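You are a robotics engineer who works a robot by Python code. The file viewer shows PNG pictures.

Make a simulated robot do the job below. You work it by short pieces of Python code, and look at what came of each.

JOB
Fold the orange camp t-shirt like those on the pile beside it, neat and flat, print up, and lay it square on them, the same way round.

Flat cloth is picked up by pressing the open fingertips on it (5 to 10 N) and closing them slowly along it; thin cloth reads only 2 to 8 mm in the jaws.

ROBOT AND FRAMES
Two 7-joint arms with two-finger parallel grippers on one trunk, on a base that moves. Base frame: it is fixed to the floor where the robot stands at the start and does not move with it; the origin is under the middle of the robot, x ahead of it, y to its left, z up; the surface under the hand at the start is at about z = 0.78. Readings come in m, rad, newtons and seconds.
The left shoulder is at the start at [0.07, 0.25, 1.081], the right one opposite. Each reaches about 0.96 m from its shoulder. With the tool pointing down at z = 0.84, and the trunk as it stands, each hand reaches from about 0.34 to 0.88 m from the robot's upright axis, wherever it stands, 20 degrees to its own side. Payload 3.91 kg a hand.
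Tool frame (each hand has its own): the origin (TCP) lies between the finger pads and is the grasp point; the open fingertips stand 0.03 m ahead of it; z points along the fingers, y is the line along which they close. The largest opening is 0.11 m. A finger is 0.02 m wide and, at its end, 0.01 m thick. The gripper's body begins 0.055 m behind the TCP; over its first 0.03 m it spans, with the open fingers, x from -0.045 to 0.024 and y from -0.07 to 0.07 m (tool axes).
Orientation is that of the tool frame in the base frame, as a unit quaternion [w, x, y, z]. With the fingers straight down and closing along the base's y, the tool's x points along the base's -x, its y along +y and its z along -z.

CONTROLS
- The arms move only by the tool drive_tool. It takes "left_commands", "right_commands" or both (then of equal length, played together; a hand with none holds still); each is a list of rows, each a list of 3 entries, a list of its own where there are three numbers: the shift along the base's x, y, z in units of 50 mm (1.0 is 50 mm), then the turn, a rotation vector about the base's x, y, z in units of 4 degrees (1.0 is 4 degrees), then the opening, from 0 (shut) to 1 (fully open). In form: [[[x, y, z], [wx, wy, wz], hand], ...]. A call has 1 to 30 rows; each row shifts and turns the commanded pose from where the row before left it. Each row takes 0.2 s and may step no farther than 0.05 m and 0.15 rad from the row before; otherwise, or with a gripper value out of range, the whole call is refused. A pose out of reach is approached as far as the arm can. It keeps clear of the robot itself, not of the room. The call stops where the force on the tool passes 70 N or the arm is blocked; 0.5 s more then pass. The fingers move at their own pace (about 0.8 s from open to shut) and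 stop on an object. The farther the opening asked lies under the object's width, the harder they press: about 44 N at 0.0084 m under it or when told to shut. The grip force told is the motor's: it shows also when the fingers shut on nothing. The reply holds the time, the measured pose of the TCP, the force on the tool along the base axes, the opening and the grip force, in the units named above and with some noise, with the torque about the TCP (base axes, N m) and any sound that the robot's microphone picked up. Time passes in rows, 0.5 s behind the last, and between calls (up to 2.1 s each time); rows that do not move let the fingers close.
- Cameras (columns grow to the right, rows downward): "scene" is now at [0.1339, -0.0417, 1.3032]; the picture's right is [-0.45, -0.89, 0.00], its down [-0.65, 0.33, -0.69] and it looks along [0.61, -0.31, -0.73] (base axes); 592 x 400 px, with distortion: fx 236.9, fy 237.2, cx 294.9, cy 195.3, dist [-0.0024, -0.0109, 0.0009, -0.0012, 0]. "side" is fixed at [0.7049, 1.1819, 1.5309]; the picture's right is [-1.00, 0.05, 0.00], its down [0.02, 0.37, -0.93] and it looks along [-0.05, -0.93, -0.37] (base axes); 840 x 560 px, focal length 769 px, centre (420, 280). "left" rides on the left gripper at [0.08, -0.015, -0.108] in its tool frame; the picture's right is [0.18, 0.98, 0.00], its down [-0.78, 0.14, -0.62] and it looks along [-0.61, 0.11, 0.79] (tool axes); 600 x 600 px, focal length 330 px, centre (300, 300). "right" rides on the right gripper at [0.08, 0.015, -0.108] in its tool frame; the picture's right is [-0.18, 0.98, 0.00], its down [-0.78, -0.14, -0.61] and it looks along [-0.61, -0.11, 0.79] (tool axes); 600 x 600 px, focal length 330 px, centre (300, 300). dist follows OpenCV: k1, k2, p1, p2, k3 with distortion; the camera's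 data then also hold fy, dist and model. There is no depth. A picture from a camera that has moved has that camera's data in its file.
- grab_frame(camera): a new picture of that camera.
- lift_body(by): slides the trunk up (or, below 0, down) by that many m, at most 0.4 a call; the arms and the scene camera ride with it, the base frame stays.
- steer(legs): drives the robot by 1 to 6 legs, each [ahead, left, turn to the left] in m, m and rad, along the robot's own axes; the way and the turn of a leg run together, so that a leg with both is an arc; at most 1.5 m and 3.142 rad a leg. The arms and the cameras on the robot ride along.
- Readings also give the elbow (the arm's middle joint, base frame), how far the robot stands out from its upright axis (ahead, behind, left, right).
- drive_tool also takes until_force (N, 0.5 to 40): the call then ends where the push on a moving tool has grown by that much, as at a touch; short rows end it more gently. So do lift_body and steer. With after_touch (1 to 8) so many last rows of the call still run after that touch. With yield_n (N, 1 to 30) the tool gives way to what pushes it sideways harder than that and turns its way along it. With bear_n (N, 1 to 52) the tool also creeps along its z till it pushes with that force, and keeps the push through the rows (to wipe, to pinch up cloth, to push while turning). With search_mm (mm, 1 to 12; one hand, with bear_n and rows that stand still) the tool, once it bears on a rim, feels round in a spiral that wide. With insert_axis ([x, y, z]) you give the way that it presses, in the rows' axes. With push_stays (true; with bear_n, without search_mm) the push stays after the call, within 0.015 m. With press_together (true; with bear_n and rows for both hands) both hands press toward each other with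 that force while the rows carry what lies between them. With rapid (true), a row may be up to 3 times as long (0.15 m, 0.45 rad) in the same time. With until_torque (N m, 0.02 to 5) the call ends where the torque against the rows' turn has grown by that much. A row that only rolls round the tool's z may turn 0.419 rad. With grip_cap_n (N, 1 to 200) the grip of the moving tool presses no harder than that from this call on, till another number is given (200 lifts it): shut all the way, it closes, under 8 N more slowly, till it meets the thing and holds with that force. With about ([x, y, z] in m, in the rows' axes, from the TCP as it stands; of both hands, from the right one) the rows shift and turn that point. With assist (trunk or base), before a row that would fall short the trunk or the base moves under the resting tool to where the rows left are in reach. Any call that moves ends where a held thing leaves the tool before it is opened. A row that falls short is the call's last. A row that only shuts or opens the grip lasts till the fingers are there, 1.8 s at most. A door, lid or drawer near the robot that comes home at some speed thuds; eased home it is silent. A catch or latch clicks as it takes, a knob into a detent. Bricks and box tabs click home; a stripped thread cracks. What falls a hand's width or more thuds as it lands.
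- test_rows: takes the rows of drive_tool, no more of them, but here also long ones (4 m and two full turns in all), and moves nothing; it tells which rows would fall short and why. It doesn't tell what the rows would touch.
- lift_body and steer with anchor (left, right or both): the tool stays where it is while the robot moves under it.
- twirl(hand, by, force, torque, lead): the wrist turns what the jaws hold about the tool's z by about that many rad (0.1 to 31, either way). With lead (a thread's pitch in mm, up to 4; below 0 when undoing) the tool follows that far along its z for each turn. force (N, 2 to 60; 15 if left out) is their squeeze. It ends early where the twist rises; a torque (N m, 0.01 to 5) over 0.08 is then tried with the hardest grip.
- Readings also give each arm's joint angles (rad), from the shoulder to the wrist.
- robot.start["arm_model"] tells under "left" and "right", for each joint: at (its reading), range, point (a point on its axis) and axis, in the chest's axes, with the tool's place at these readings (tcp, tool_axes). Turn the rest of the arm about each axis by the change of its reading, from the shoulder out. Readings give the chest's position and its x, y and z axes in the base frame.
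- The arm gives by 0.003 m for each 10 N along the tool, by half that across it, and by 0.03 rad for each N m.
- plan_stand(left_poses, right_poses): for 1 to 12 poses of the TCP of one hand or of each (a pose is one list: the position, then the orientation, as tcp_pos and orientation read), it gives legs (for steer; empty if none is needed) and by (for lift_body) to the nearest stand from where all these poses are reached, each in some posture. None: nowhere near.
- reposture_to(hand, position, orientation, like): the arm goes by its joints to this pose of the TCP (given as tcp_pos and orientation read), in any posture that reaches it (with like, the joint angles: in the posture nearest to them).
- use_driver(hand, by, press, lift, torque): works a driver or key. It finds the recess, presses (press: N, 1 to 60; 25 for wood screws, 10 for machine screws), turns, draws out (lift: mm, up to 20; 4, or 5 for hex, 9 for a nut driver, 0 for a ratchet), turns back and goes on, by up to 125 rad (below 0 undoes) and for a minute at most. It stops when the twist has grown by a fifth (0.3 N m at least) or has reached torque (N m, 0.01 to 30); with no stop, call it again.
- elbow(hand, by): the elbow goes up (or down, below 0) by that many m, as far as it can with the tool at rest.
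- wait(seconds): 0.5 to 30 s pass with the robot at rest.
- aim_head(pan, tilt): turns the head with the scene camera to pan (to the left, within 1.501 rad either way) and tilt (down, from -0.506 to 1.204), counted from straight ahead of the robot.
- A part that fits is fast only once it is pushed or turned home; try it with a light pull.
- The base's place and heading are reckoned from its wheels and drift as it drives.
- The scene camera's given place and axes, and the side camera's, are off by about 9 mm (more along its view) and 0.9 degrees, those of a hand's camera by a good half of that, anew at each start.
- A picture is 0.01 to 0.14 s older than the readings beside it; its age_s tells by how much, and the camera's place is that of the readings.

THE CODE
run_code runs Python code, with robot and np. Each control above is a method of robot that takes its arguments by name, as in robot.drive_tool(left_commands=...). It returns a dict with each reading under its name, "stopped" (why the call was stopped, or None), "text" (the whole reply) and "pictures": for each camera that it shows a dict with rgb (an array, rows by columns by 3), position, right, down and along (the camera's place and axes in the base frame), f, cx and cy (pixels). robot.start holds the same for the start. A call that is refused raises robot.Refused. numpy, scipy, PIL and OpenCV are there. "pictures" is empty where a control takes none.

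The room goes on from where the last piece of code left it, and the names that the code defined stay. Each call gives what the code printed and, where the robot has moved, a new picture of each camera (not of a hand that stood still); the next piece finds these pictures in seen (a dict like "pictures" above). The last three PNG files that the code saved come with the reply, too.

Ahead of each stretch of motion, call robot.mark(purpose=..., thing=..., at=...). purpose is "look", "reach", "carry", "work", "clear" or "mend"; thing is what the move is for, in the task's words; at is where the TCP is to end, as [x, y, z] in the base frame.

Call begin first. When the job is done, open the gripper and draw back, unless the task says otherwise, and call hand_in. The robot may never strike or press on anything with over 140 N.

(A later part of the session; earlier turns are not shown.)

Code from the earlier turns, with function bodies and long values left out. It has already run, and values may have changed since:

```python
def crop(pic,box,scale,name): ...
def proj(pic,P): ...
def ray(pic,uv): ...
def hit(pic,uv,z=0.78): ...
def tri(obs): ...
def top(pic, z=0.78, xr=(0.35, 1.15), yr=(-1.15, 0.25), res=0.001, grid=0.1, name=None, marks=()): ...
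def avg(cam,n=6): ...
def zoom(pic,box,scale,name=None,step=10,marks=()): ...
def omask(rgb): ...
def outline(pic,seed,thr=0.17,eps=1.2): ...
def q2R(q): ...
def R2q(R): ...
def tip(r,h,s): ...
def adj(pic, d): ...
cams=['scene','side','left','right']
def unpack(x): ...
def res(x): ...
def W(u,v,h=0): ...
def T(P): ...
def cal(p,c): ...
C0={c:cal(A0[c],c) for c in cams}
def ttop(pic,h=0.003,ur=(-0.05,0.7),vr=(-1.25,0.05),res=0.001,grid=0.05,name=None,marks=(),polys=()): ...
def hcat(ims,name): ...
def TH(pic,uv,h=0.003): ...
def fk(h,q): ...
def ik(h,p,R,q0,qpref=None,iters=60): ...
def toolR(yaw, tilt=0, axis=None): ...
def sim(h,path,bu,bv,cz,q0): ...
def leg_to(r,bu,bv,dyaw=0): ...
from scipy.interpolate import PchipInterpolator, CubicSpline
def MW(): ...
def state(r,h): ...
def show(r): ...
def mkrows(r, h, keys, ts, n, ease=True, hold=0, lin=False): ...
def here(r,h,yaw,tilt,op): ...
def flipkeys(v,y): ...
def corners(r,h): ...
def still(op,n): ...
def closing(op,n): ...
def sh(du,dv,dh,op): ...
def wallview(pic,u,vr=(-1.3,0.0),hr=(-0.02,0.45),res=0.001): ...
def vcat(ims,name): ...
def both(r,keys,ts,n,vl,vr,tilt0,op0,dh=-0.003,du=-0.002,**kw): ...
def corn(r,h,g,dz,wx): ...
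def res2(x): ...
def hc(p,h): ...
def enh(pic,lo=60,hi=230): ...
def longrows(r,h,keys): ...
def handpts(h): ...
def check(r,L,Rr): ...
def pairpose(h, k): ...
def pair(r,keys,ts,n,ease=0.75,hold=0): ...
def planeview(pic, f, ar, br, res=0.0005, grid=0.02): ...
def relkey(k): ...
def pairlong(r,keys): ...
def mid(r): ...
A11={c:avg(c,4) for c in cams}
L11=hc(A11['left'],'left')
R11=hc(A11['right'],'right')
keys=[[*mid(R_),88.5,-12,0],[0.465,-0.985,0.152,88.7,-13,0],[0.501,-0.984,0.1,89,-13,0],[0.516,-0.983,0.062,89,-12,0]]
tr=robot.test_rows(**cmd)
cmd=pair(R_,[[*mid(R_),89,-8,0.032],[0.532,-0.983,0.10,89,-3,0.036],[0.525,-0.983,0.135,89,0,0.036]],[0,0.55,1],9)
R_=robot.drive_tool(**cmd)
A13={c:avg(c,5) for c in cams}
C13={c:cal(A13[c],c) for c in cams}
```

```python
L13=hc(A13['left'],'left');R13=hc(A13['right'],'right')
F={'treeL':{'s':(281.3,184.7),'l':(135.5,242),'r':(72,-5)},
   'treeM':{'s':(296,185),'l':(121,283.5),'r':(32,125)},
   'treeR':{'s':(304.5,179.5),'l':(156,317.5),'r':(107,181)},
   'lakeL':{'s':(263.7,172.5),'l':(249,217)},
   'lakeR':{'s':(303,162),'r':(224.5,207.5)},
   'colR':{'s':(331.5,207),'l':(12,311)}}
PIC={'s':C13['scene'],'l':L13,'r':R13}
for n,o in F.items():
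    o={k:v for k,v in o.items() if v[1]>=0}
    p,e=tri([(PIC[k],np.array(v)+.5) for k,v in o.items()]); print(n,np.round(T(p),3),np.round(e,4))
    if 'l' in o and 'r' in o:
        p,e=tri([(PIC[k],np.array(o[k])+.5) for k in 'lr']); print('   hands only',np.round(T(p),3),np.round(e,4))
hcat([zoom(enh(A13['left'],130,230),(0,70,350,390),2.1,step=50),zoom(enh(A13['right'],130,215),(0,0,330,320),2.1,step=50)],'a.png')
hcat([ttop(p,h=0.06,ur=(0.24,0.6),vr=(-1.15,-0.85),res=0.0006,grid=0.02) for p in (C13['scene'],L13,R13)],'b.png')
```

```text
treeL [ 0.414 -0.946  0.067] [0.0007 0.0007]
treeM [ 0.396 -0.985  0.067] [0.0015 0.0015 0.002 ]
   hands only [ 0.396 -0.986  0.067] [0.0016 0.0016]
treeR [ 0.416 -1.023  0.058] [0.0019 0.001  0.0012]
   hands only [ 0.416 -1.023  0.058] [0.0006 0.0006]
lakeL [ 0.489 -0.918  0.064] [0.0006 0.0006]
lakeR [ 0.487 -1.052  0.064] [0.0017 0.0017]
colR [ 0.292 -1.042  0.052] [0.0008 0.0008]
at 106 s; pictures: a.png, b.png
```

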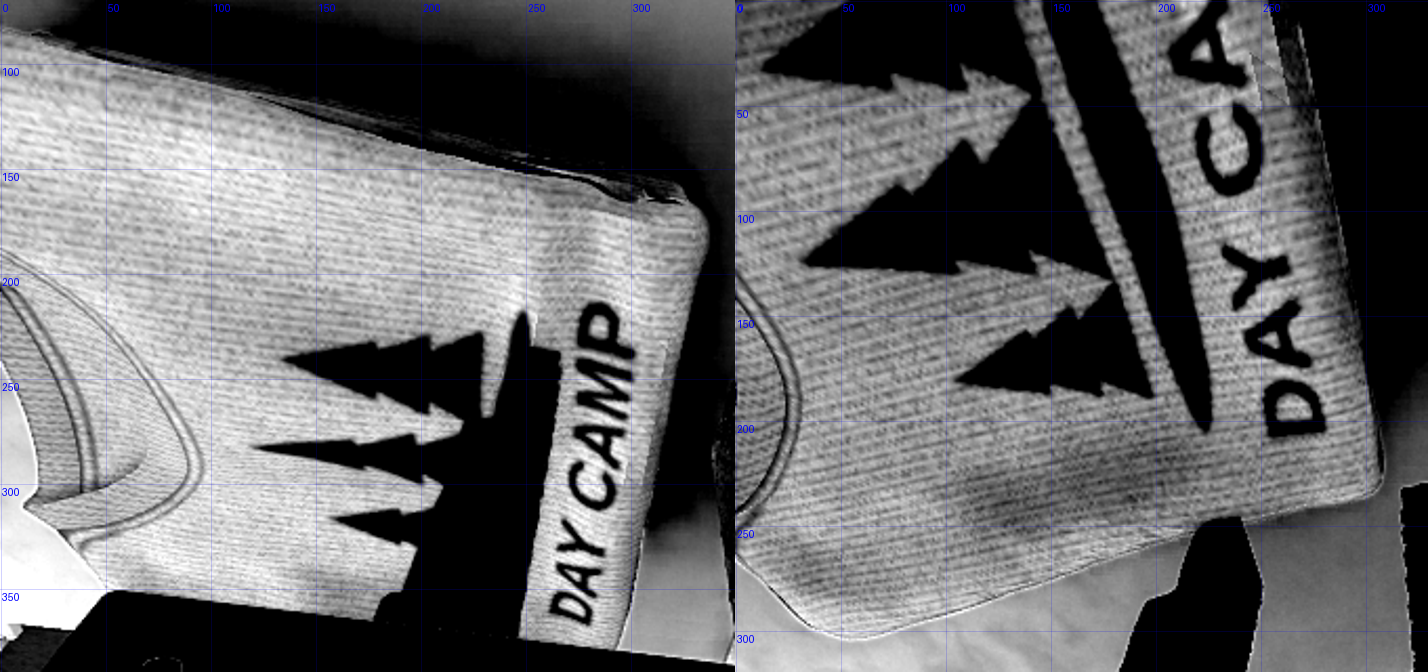

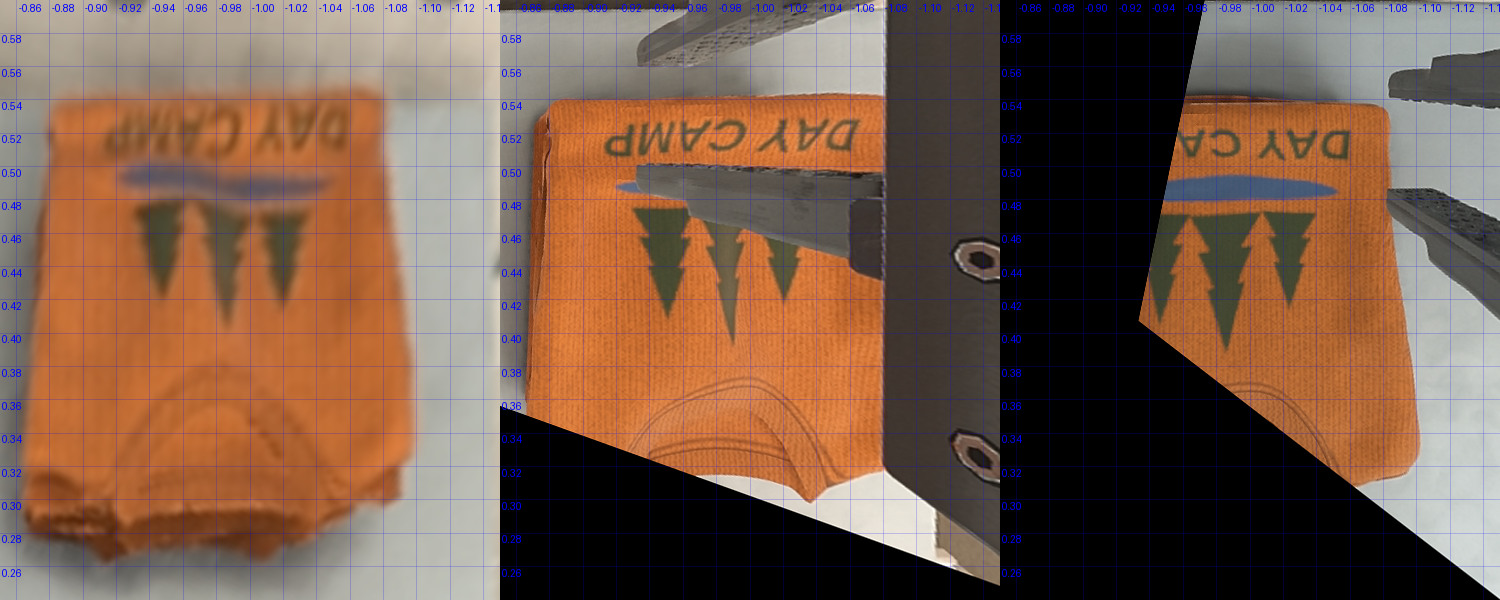

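```python
def hrows(r,h,keys,ts,n,**kw):
    # keys: u,v,h,opening; the hand keeps its attitude
    R=q2R(r[h+'_orientation']).as_matrix(); K=np.array([[*state(r,h)[0],r[h+'_gripper_width']]]+[list(k) for k in keys],float)
    s=np.arange(n+1)/n; s=s-np.sin(2*np.pi*s)/(2*np.pi)*0.7; X=PchipInterpolator(ts,K)(s)
    return [sh(*(X[i,:3]-X[i-1,:3]),float(np.clip(X[i,3],0,0.11))) for i in range(1,n+1)]
Lr=hrows(R_,'left',[(0.42,-0.898,0.11,0.068),(0.40,-0.897,0.074,0.072)],[0,0.65,1],10)
Rr=hrows(R_,'right',[(0.42,-1.071,0.106,0.068),(0.40,-1.072,0.072,0.072)],[0,0.65,1],10)
check(R_,Lr,Rr)
robot.mark(purpose='reach',thing='orange camp t-shirt',at=W(0.40,-0.897,0.104).tolist())
R_=robot.drive_tool(left_commands=Lr,right_commands=Rr); show(R_)
robot.mark(purpose='work',thing='orange camp t-shirt',at=W(0.40,-0.897,0.075).tolist())
R_=robot.drive_tool(left_commands=still(0.072,14),right_commands=still(0.072,14),bear_n=6); show(R_)
A14={c:avg(c,4) for c in ['side','scene']}
planeview(cal(A14['side'],'side'),lambda a,b:W(a,-0.89,b),(0.6,0.24),(-0.01,0.17),res=0.0003).save('a.png')
zoom(A14['scene'],(235,140,365,245),8,'b.png',20)
```

```text
min hand gap 0.023, max u 0.589
t 109.1 stopped None
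left tip [ 0.3985 -0.8972  0.0745] x [0.02 1.   0.01] z [-0.    0.01 -1.  ] w 0.0714 g 0.0 F [ 0.2 -0.1  0.2] M [-0.    0.06 -0.03] q [ 1.67  0.28 -1.7   1.53  1.66 -1.48 -0.04] elb [ 0.37 -0.53  0.33]
right tip [ 0.4007 -1.0724  0.0723] x [0.02 0.99 0.11] z [ 0.    0.11 -0.99] w 0.0717 g 0.1 F [0.7 0.6 0.2] M [-0.08  0.09  0.01] q [ 1.61  0.61 -1.64  1.5  -1.44  1.46 -0.97] elb [ 0.08 -1.28  0.31]
chest [-0.169 -0.718  0.297]
["left joints allow a turn about the tool's z of: [2.967, -3.316]", "right joints allow a turn about the tool's z of: [4.014, -1.92]"]
t 112.0 stopped None
left tip [ 0.3989 -0.8971  0.0558] x [0.02 1.   0.01] z [ 0.    0.01 -1.  ] w 0.0714 g 0.1 F [0.8 0.3 6.1] M [0.02 0.04 0.  ] q [ 1.64  0.28 -1.71  1.53  1.64 -1.46 -0.04] elb [ 0.37 -0.53  0.32]
right tip [ 0.4006 -1.0697  0.0529] x [0.02 0.99 0.11] z [-0.    0.11 -0.99] w 0.0716 g 0.0 F [-0.2 -1.   5.7] M [-0.05  0.12  0.04] q [ 1.59  0.6  -1.66  1.5  -1.47  1.44 -0.97] elb [ 0.08 -1.28  0.3 ]
chest [-0.17  -0.718  0.297]
["left joints allow a turn about the tool's z of: [2.967, -2.967]", "right joints allow a turn about the tool's z of: [4.014, -1.92]"]
at 112 s; pictures: scene, right, left, side, a.png, b.png
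```

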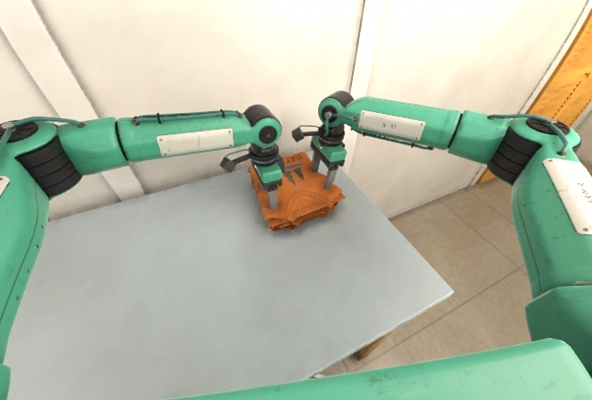

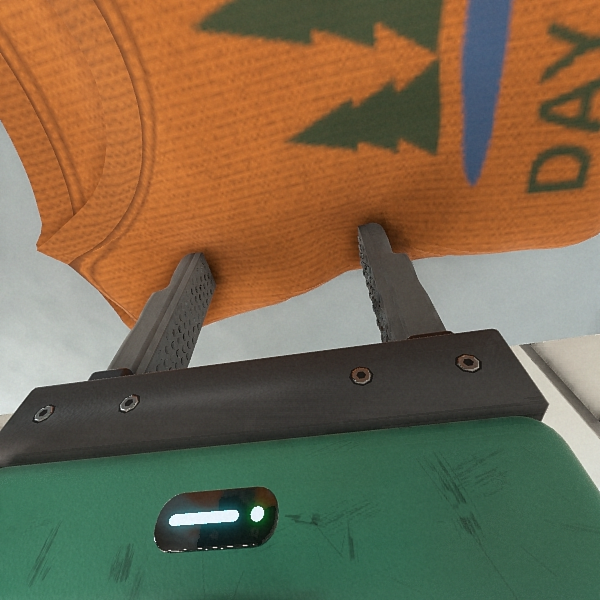

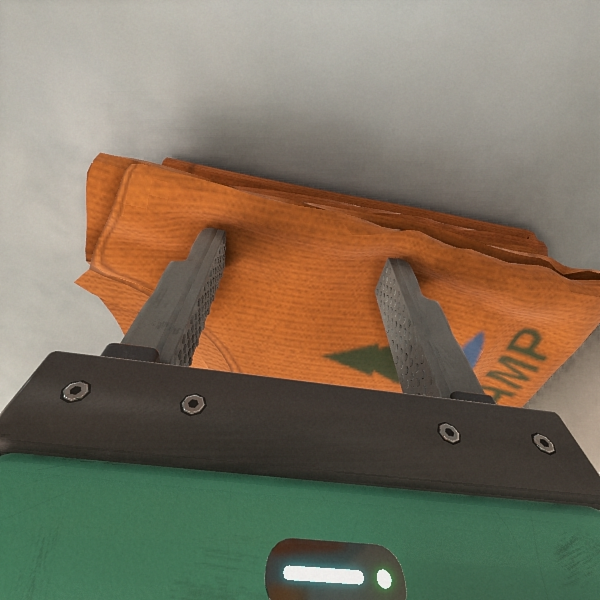

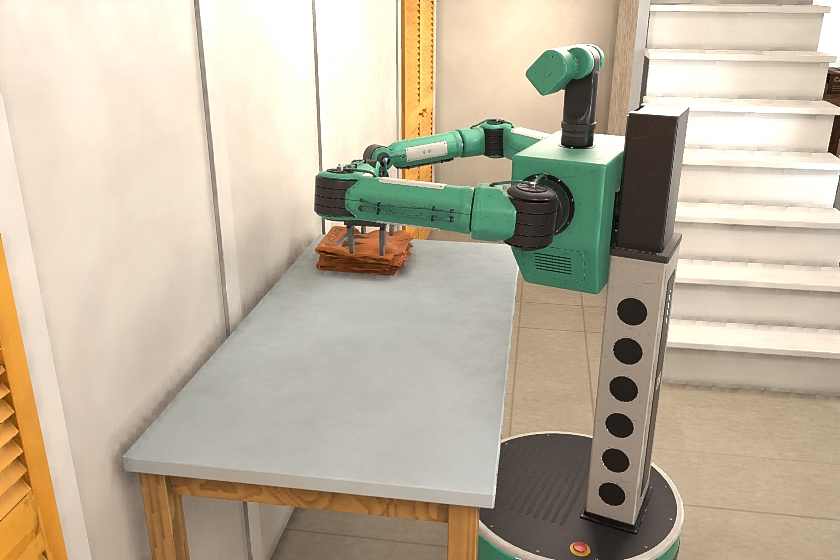

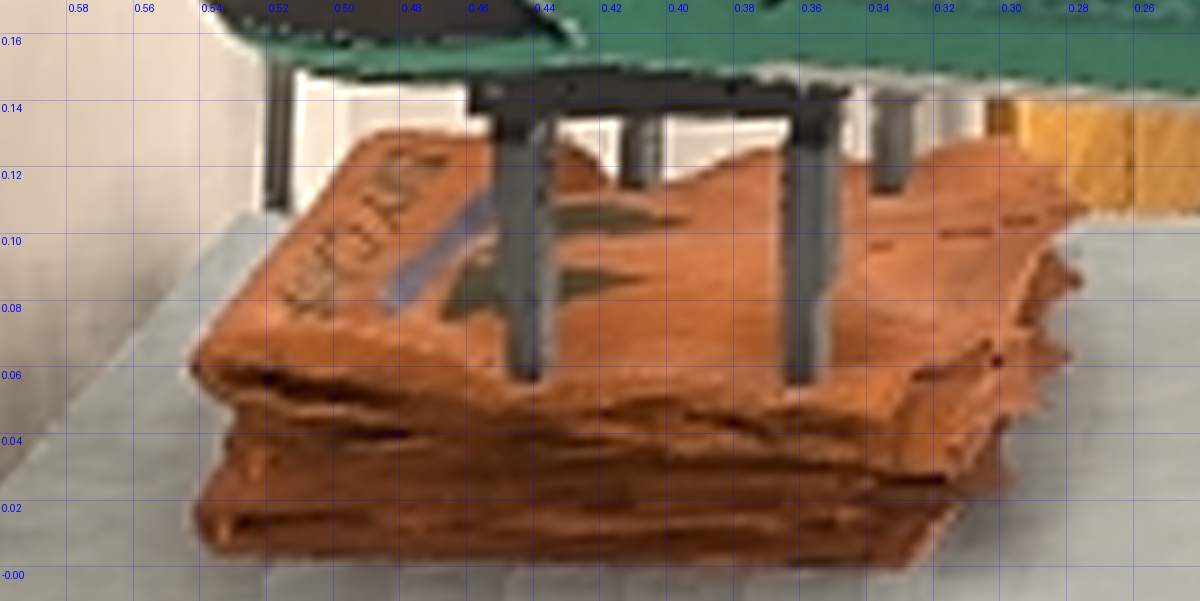

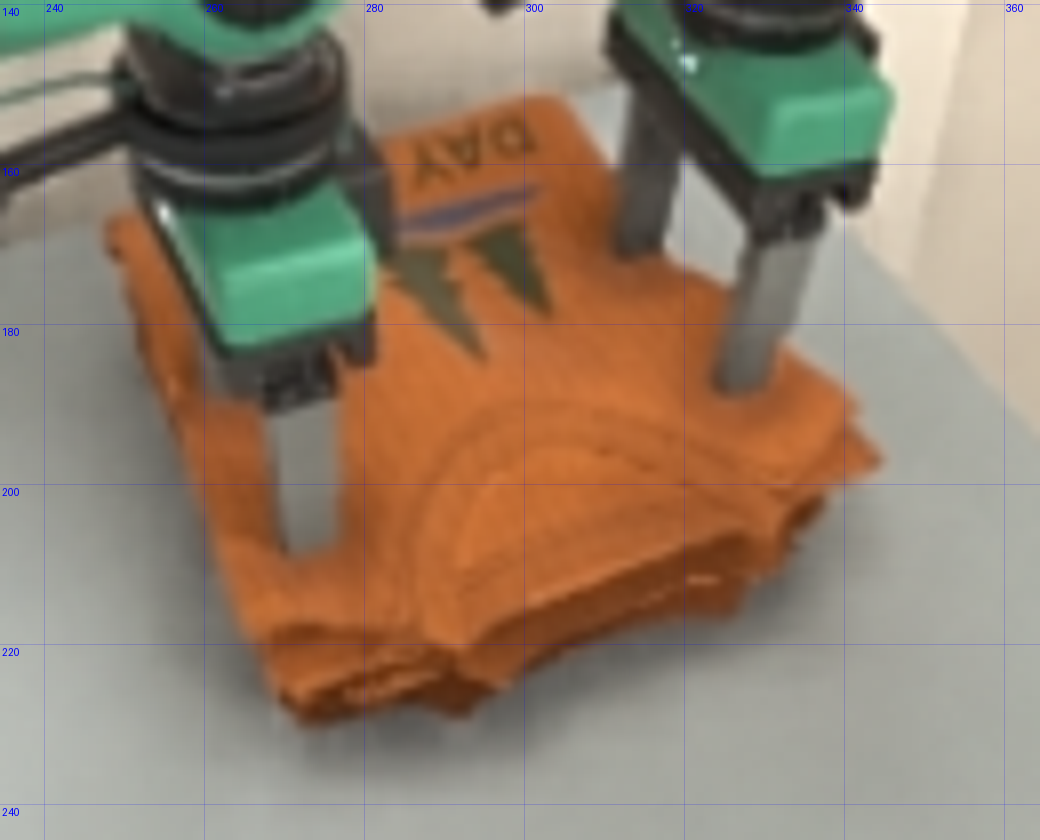

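```python
robot.mark(purpose='clear',thing='orange camp t-shirt',at=W(0.40,-0.897,0.15).tolist())
Lr=hrows(R_,'left',[(0.40,-0.897,0.12,0.072)],[0,1],7)
Rr=hrows(R_,'right',[(0.40,-1.072,0.117,0.072)],[0,1],7)
R_=robot.drive_tool(left_commands=Lr,right_commands=Rr); show(R_)
A15={c:avg(c,5) for c in cams}; C15={c:cal(A15[c],c) for c in cams}
vcat([planeview(p,lambda a,b:W(a,-0.89,b),(0.6,0.24),(-0.01,0.15),res=0.0003) for p in (C13['side'],C15['side'])],'a.png')
hcat([zoom(p,(235,140,355,245),6,None,20) for p in (A13['scene'],A15['scene'])],'b.png')
```

```text
t 113.8 stopped None
left tip [ 0.3998 -0.897   0.1182] x [0.02 1.   0.01] z [-0.    0.01 -1.  ] w 0.0714 g 0.1 F [ 0.4 -0.1  0.3] M [ 0.02  0.1  -0.04] q [ 1.72  0.29 -1.66  1.52  1.71 -1.54 -0.05] elb [ 0.36 -0.53  0.35]
right tip [ 0.3997 -1.0721  0.1141] x [0.02 0.99 0.11] z [ 0.    0.11 -0.99] w 0.0717 g 0.0 F [ 0.8  0.5 -0.4] M [-0.04  0.1   0.01] q [ 1.66  0.61 -1.61  1.5  -1.41  1.53 -0.97] elb [ 0.08 -1.28  0.33]
chest [-0.169 -0.718  0.298]
["left joints allow a turn about the tool's z of: [2.793, -3.142]", "right joints allow a turn about the tool's z of: [4.014, -1.92]"]
at 114 s; pictures: scene, right, left, side, a.png, b.png
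```

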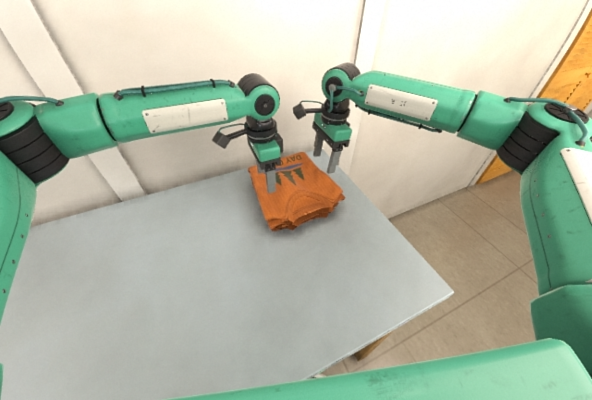

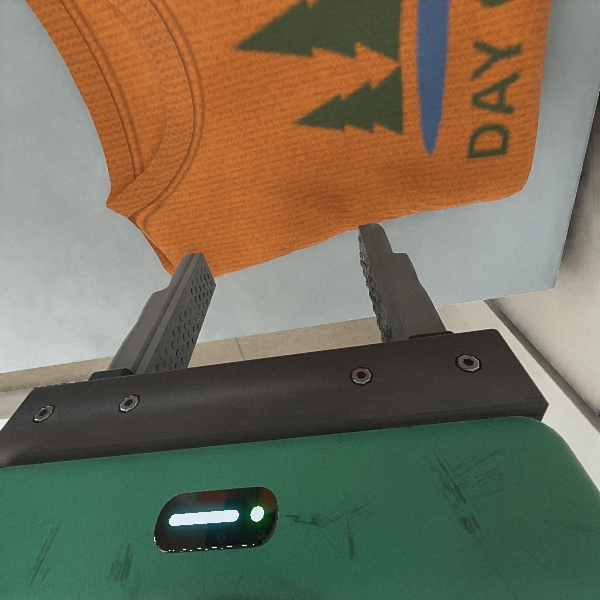

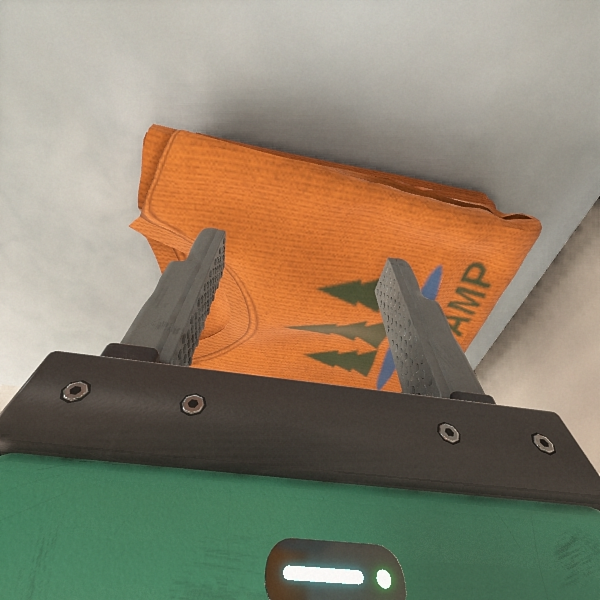

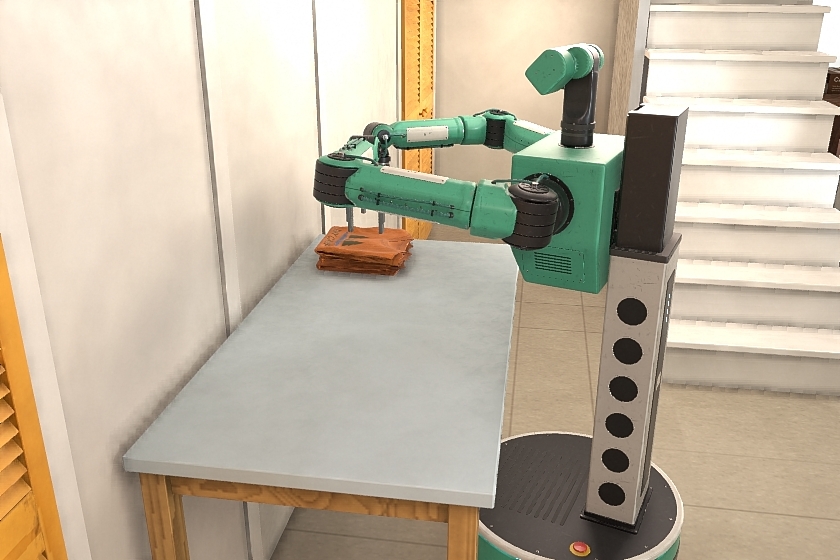

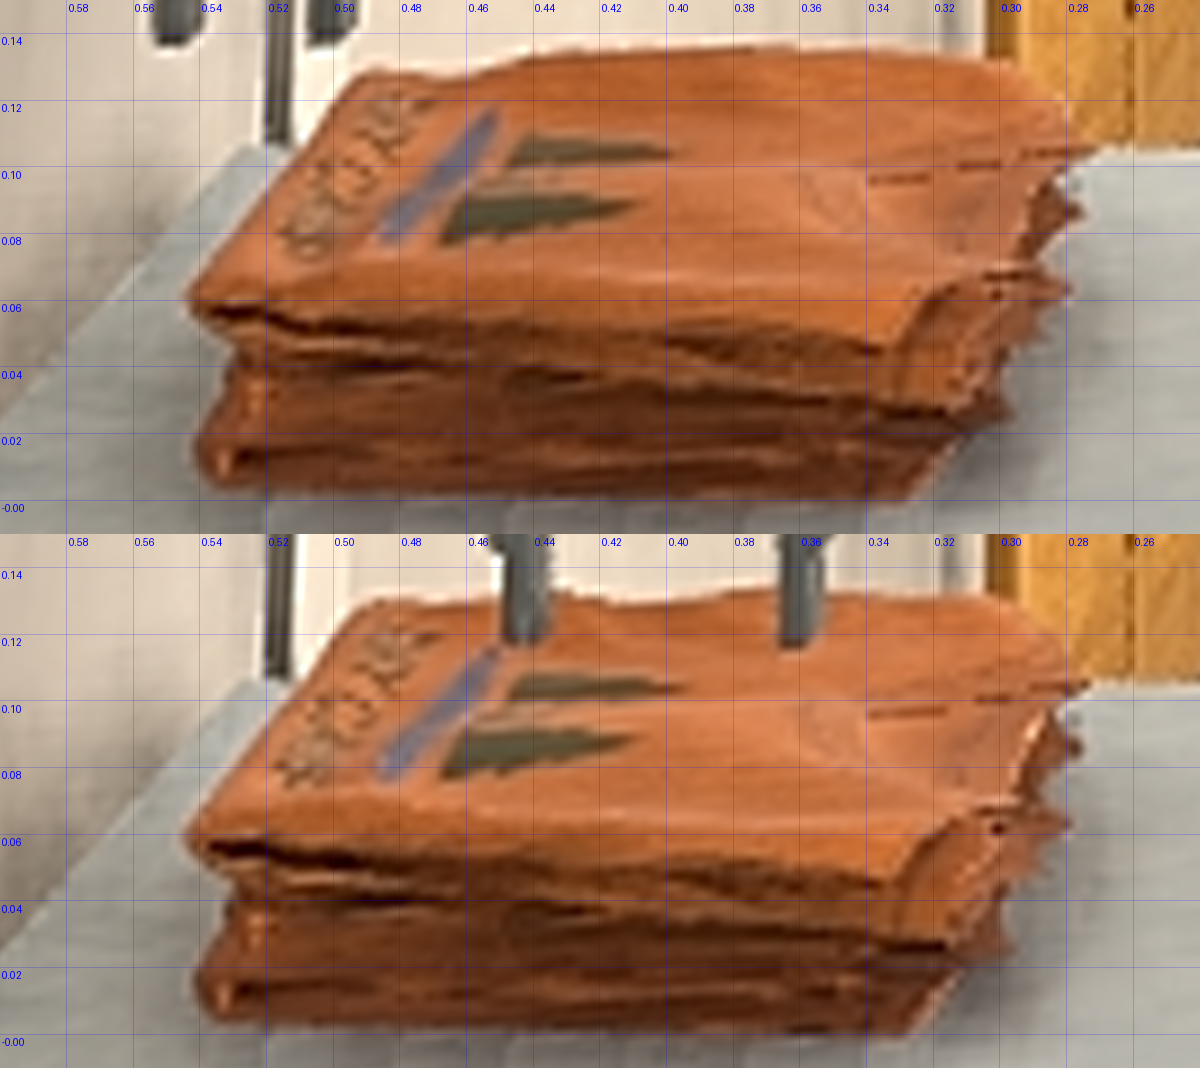

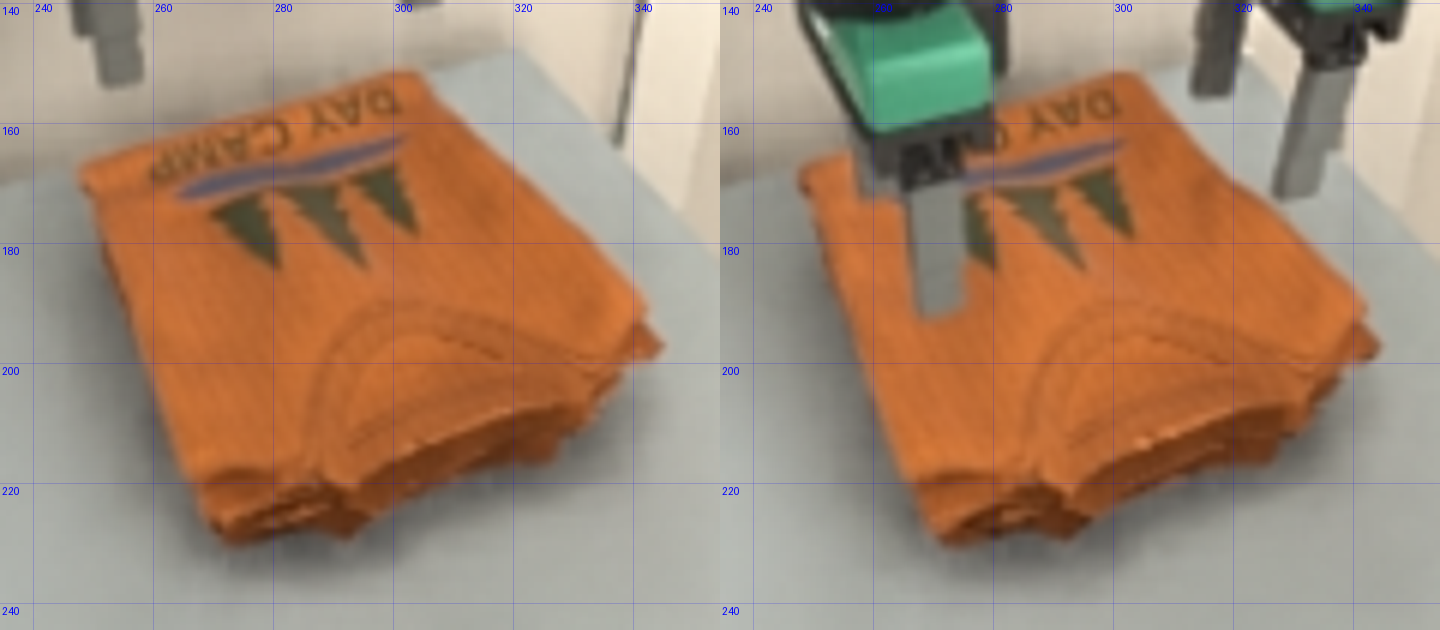

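```python
Lr=hrows(R_,'left',[(0.41,-0.955,0.105,0.064),(0.415,-0.968,0.082,0.06)],[0,0.65,1],9)
Rr=hrows(R_,'right',[(0.34,-1.17,0.15,0.09),(0.30,-1.2,0.17,0.11)],[0,0.65,1],9)
check(R_,Lr,Rr); tr=robot.test_rows(left_commands=Lr,right_commands=Rr); print(tr['text'])
if 'every row' in tr['text']:
    robot.mark(purpose='work',thing='orange camp t-shirt',at=W(0.415,-0.968,0.088).tolist())
    R_=robot.drive_tool(left_commands=Lr,right_commands=Rr)
    R_=robot.drive_tool(left_commands=still(0.06,13),bear_n=6); show(R_)
    robot.mark(purpose='clear',thing='orange camp t-shirt',at=W(0.30,-0.83,0.21).tolist())
    Lr=hrows(R_,'left',[(0.415,-0.968,0.10,0.06),(0.37,-0.91,0.16,0.085),(0.30,-0.83,0.18,0.11)],[0,0.3,0.65,1],15)
    R_=robot.drive_tool(left_commands=Lr); show(R_)
    A16={c:avg(c,5) for c in cams}; C16={c:cal(A16[c],c) for c in cams}
    vcat([planeview(p,lambda a,b:W(a,-0.89,b),(0.6,0.24),(-0.01,0.15),res=0.0003) for p in (C0['side'],C16['side'])],'a.png')
    zoom(A16['scene'],(235,140,365,245),8,'b.png',20)
```

```text
min hand gap 0.035, max u 0.486
every row is in reach
t 118.9 stopped None
left tip [ 0.4152 -0.9685  0.059 ] x [0.02 1.   0.  ] z [-0.  0. -1.] w 0.0583 g 0.1 F [0.1 0.4 2.9] M [ 0.04  0.1  -0.02] q [ 1.62  0.1  -1.69  1.26  1.65 -1.48 -0.12] elb [ 0.36 -0.6   0.32]
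right tip [ 0.2999 -1.2002  0.1701] x [0.02 0.99 0.11] z [ 0.    0.11 -0.99] w 0.1077 g 0.1 F [ 1.   0.3 -0.1] M [-0.03  0.12  0.02] q [ 1.75  0.96 -1.58  1.67 -1.36  1.65 -1.13] elb [-0.05 -1.35  0.34]
chest [-0.17  -0.719  0.299]
["left joints allow a turn about the tool's z of: [2.793, -3.142]"]
t 122.3 stopped None
left tip [ 0.2996 -0.8302  0.179 ] x [0.02 1.   0.  ] z [ 0.  0. -1.] w 0.1098 g 0.2 F [0.1 0.1 0.2] M [-0.01  0.05 -0.03] q [ 1.81  0.44 -1.56  1.92  1.81 -1.6   0.21] elb [ 0.36 -0.46  0.39]
right tip [ 0.2999 -1.2001  0.1701] x [0.02 0.99 0.11] z [ 0.    0.11 -0.99] w 0.1077 g 0.0 F [ 0.7  0.4 -0.4] M [-0.03  0.11  0.01] q [ 1.75  0.96 -1.58  1.67 -1.36  1.65 -1.13] elb [-0.05 -1.35  0.34]
chest [-0.17  -0.719  0.299]
["left joints allow a turn about the tool's z of: [3.142, -3.491]"]
at 122 s; pictures: scene, right, left, side, a.png, b.png
```

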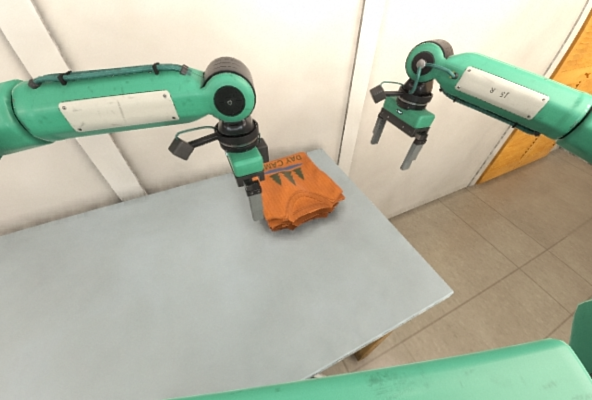

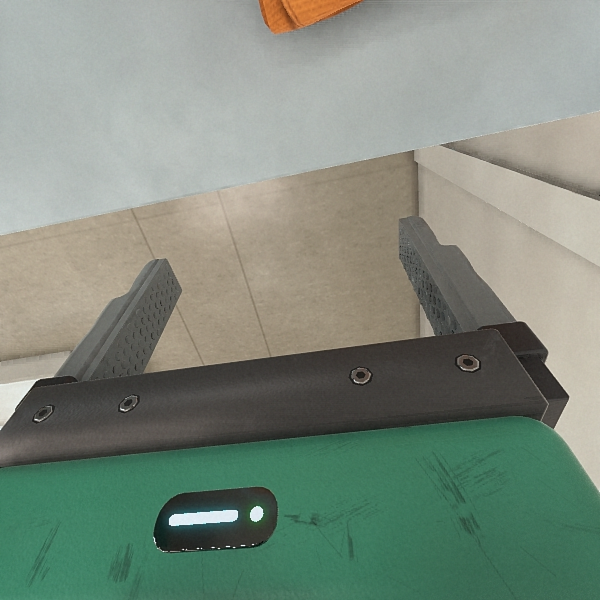

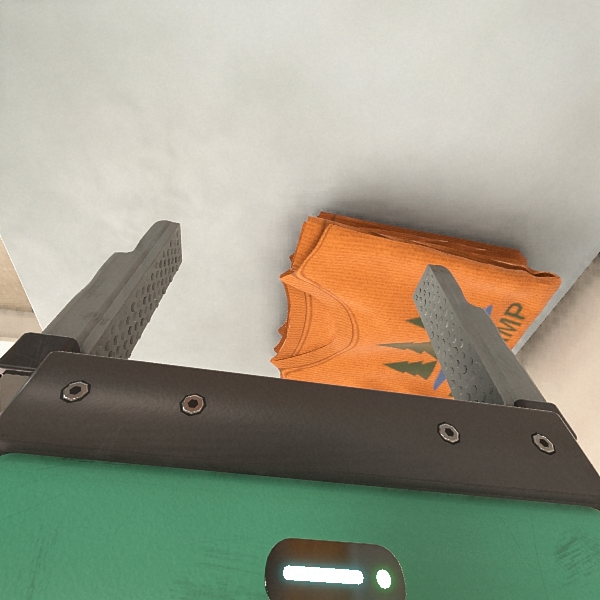

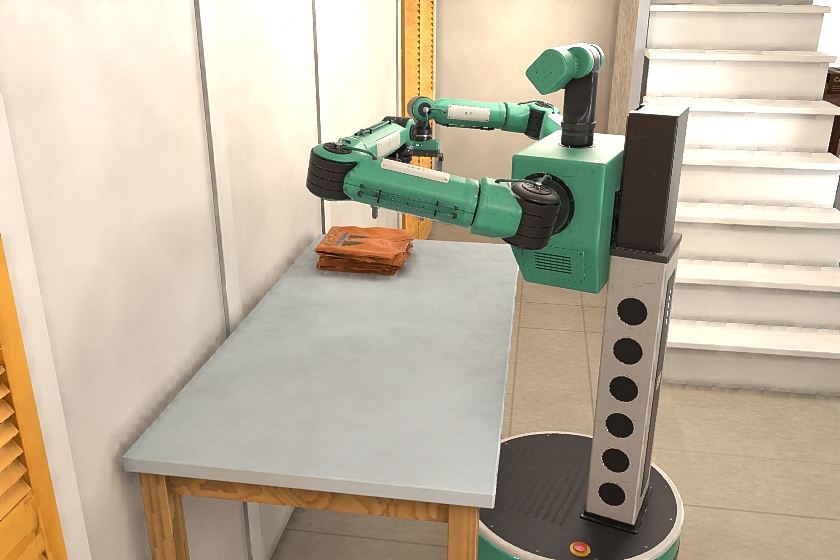

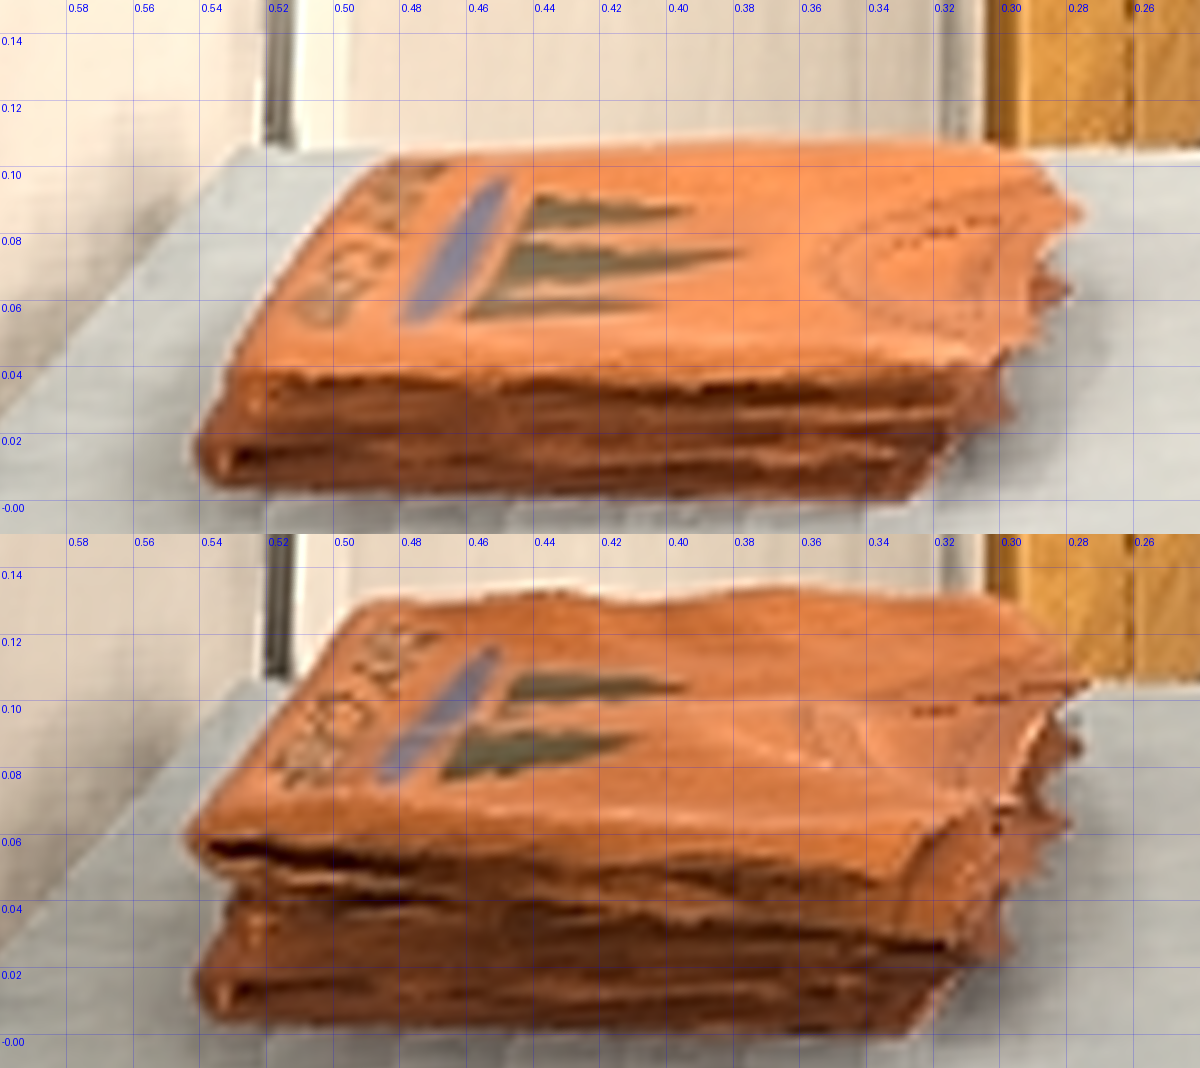

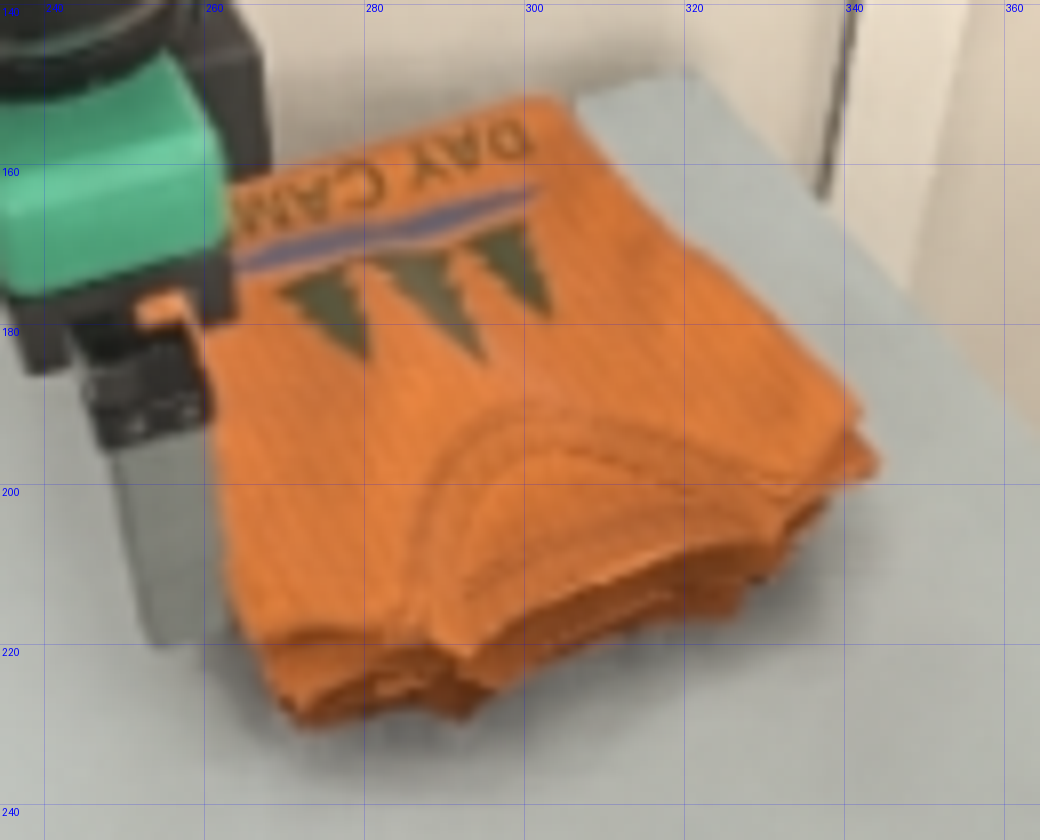

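Request:
hand_in()

```text
Handed in.
```

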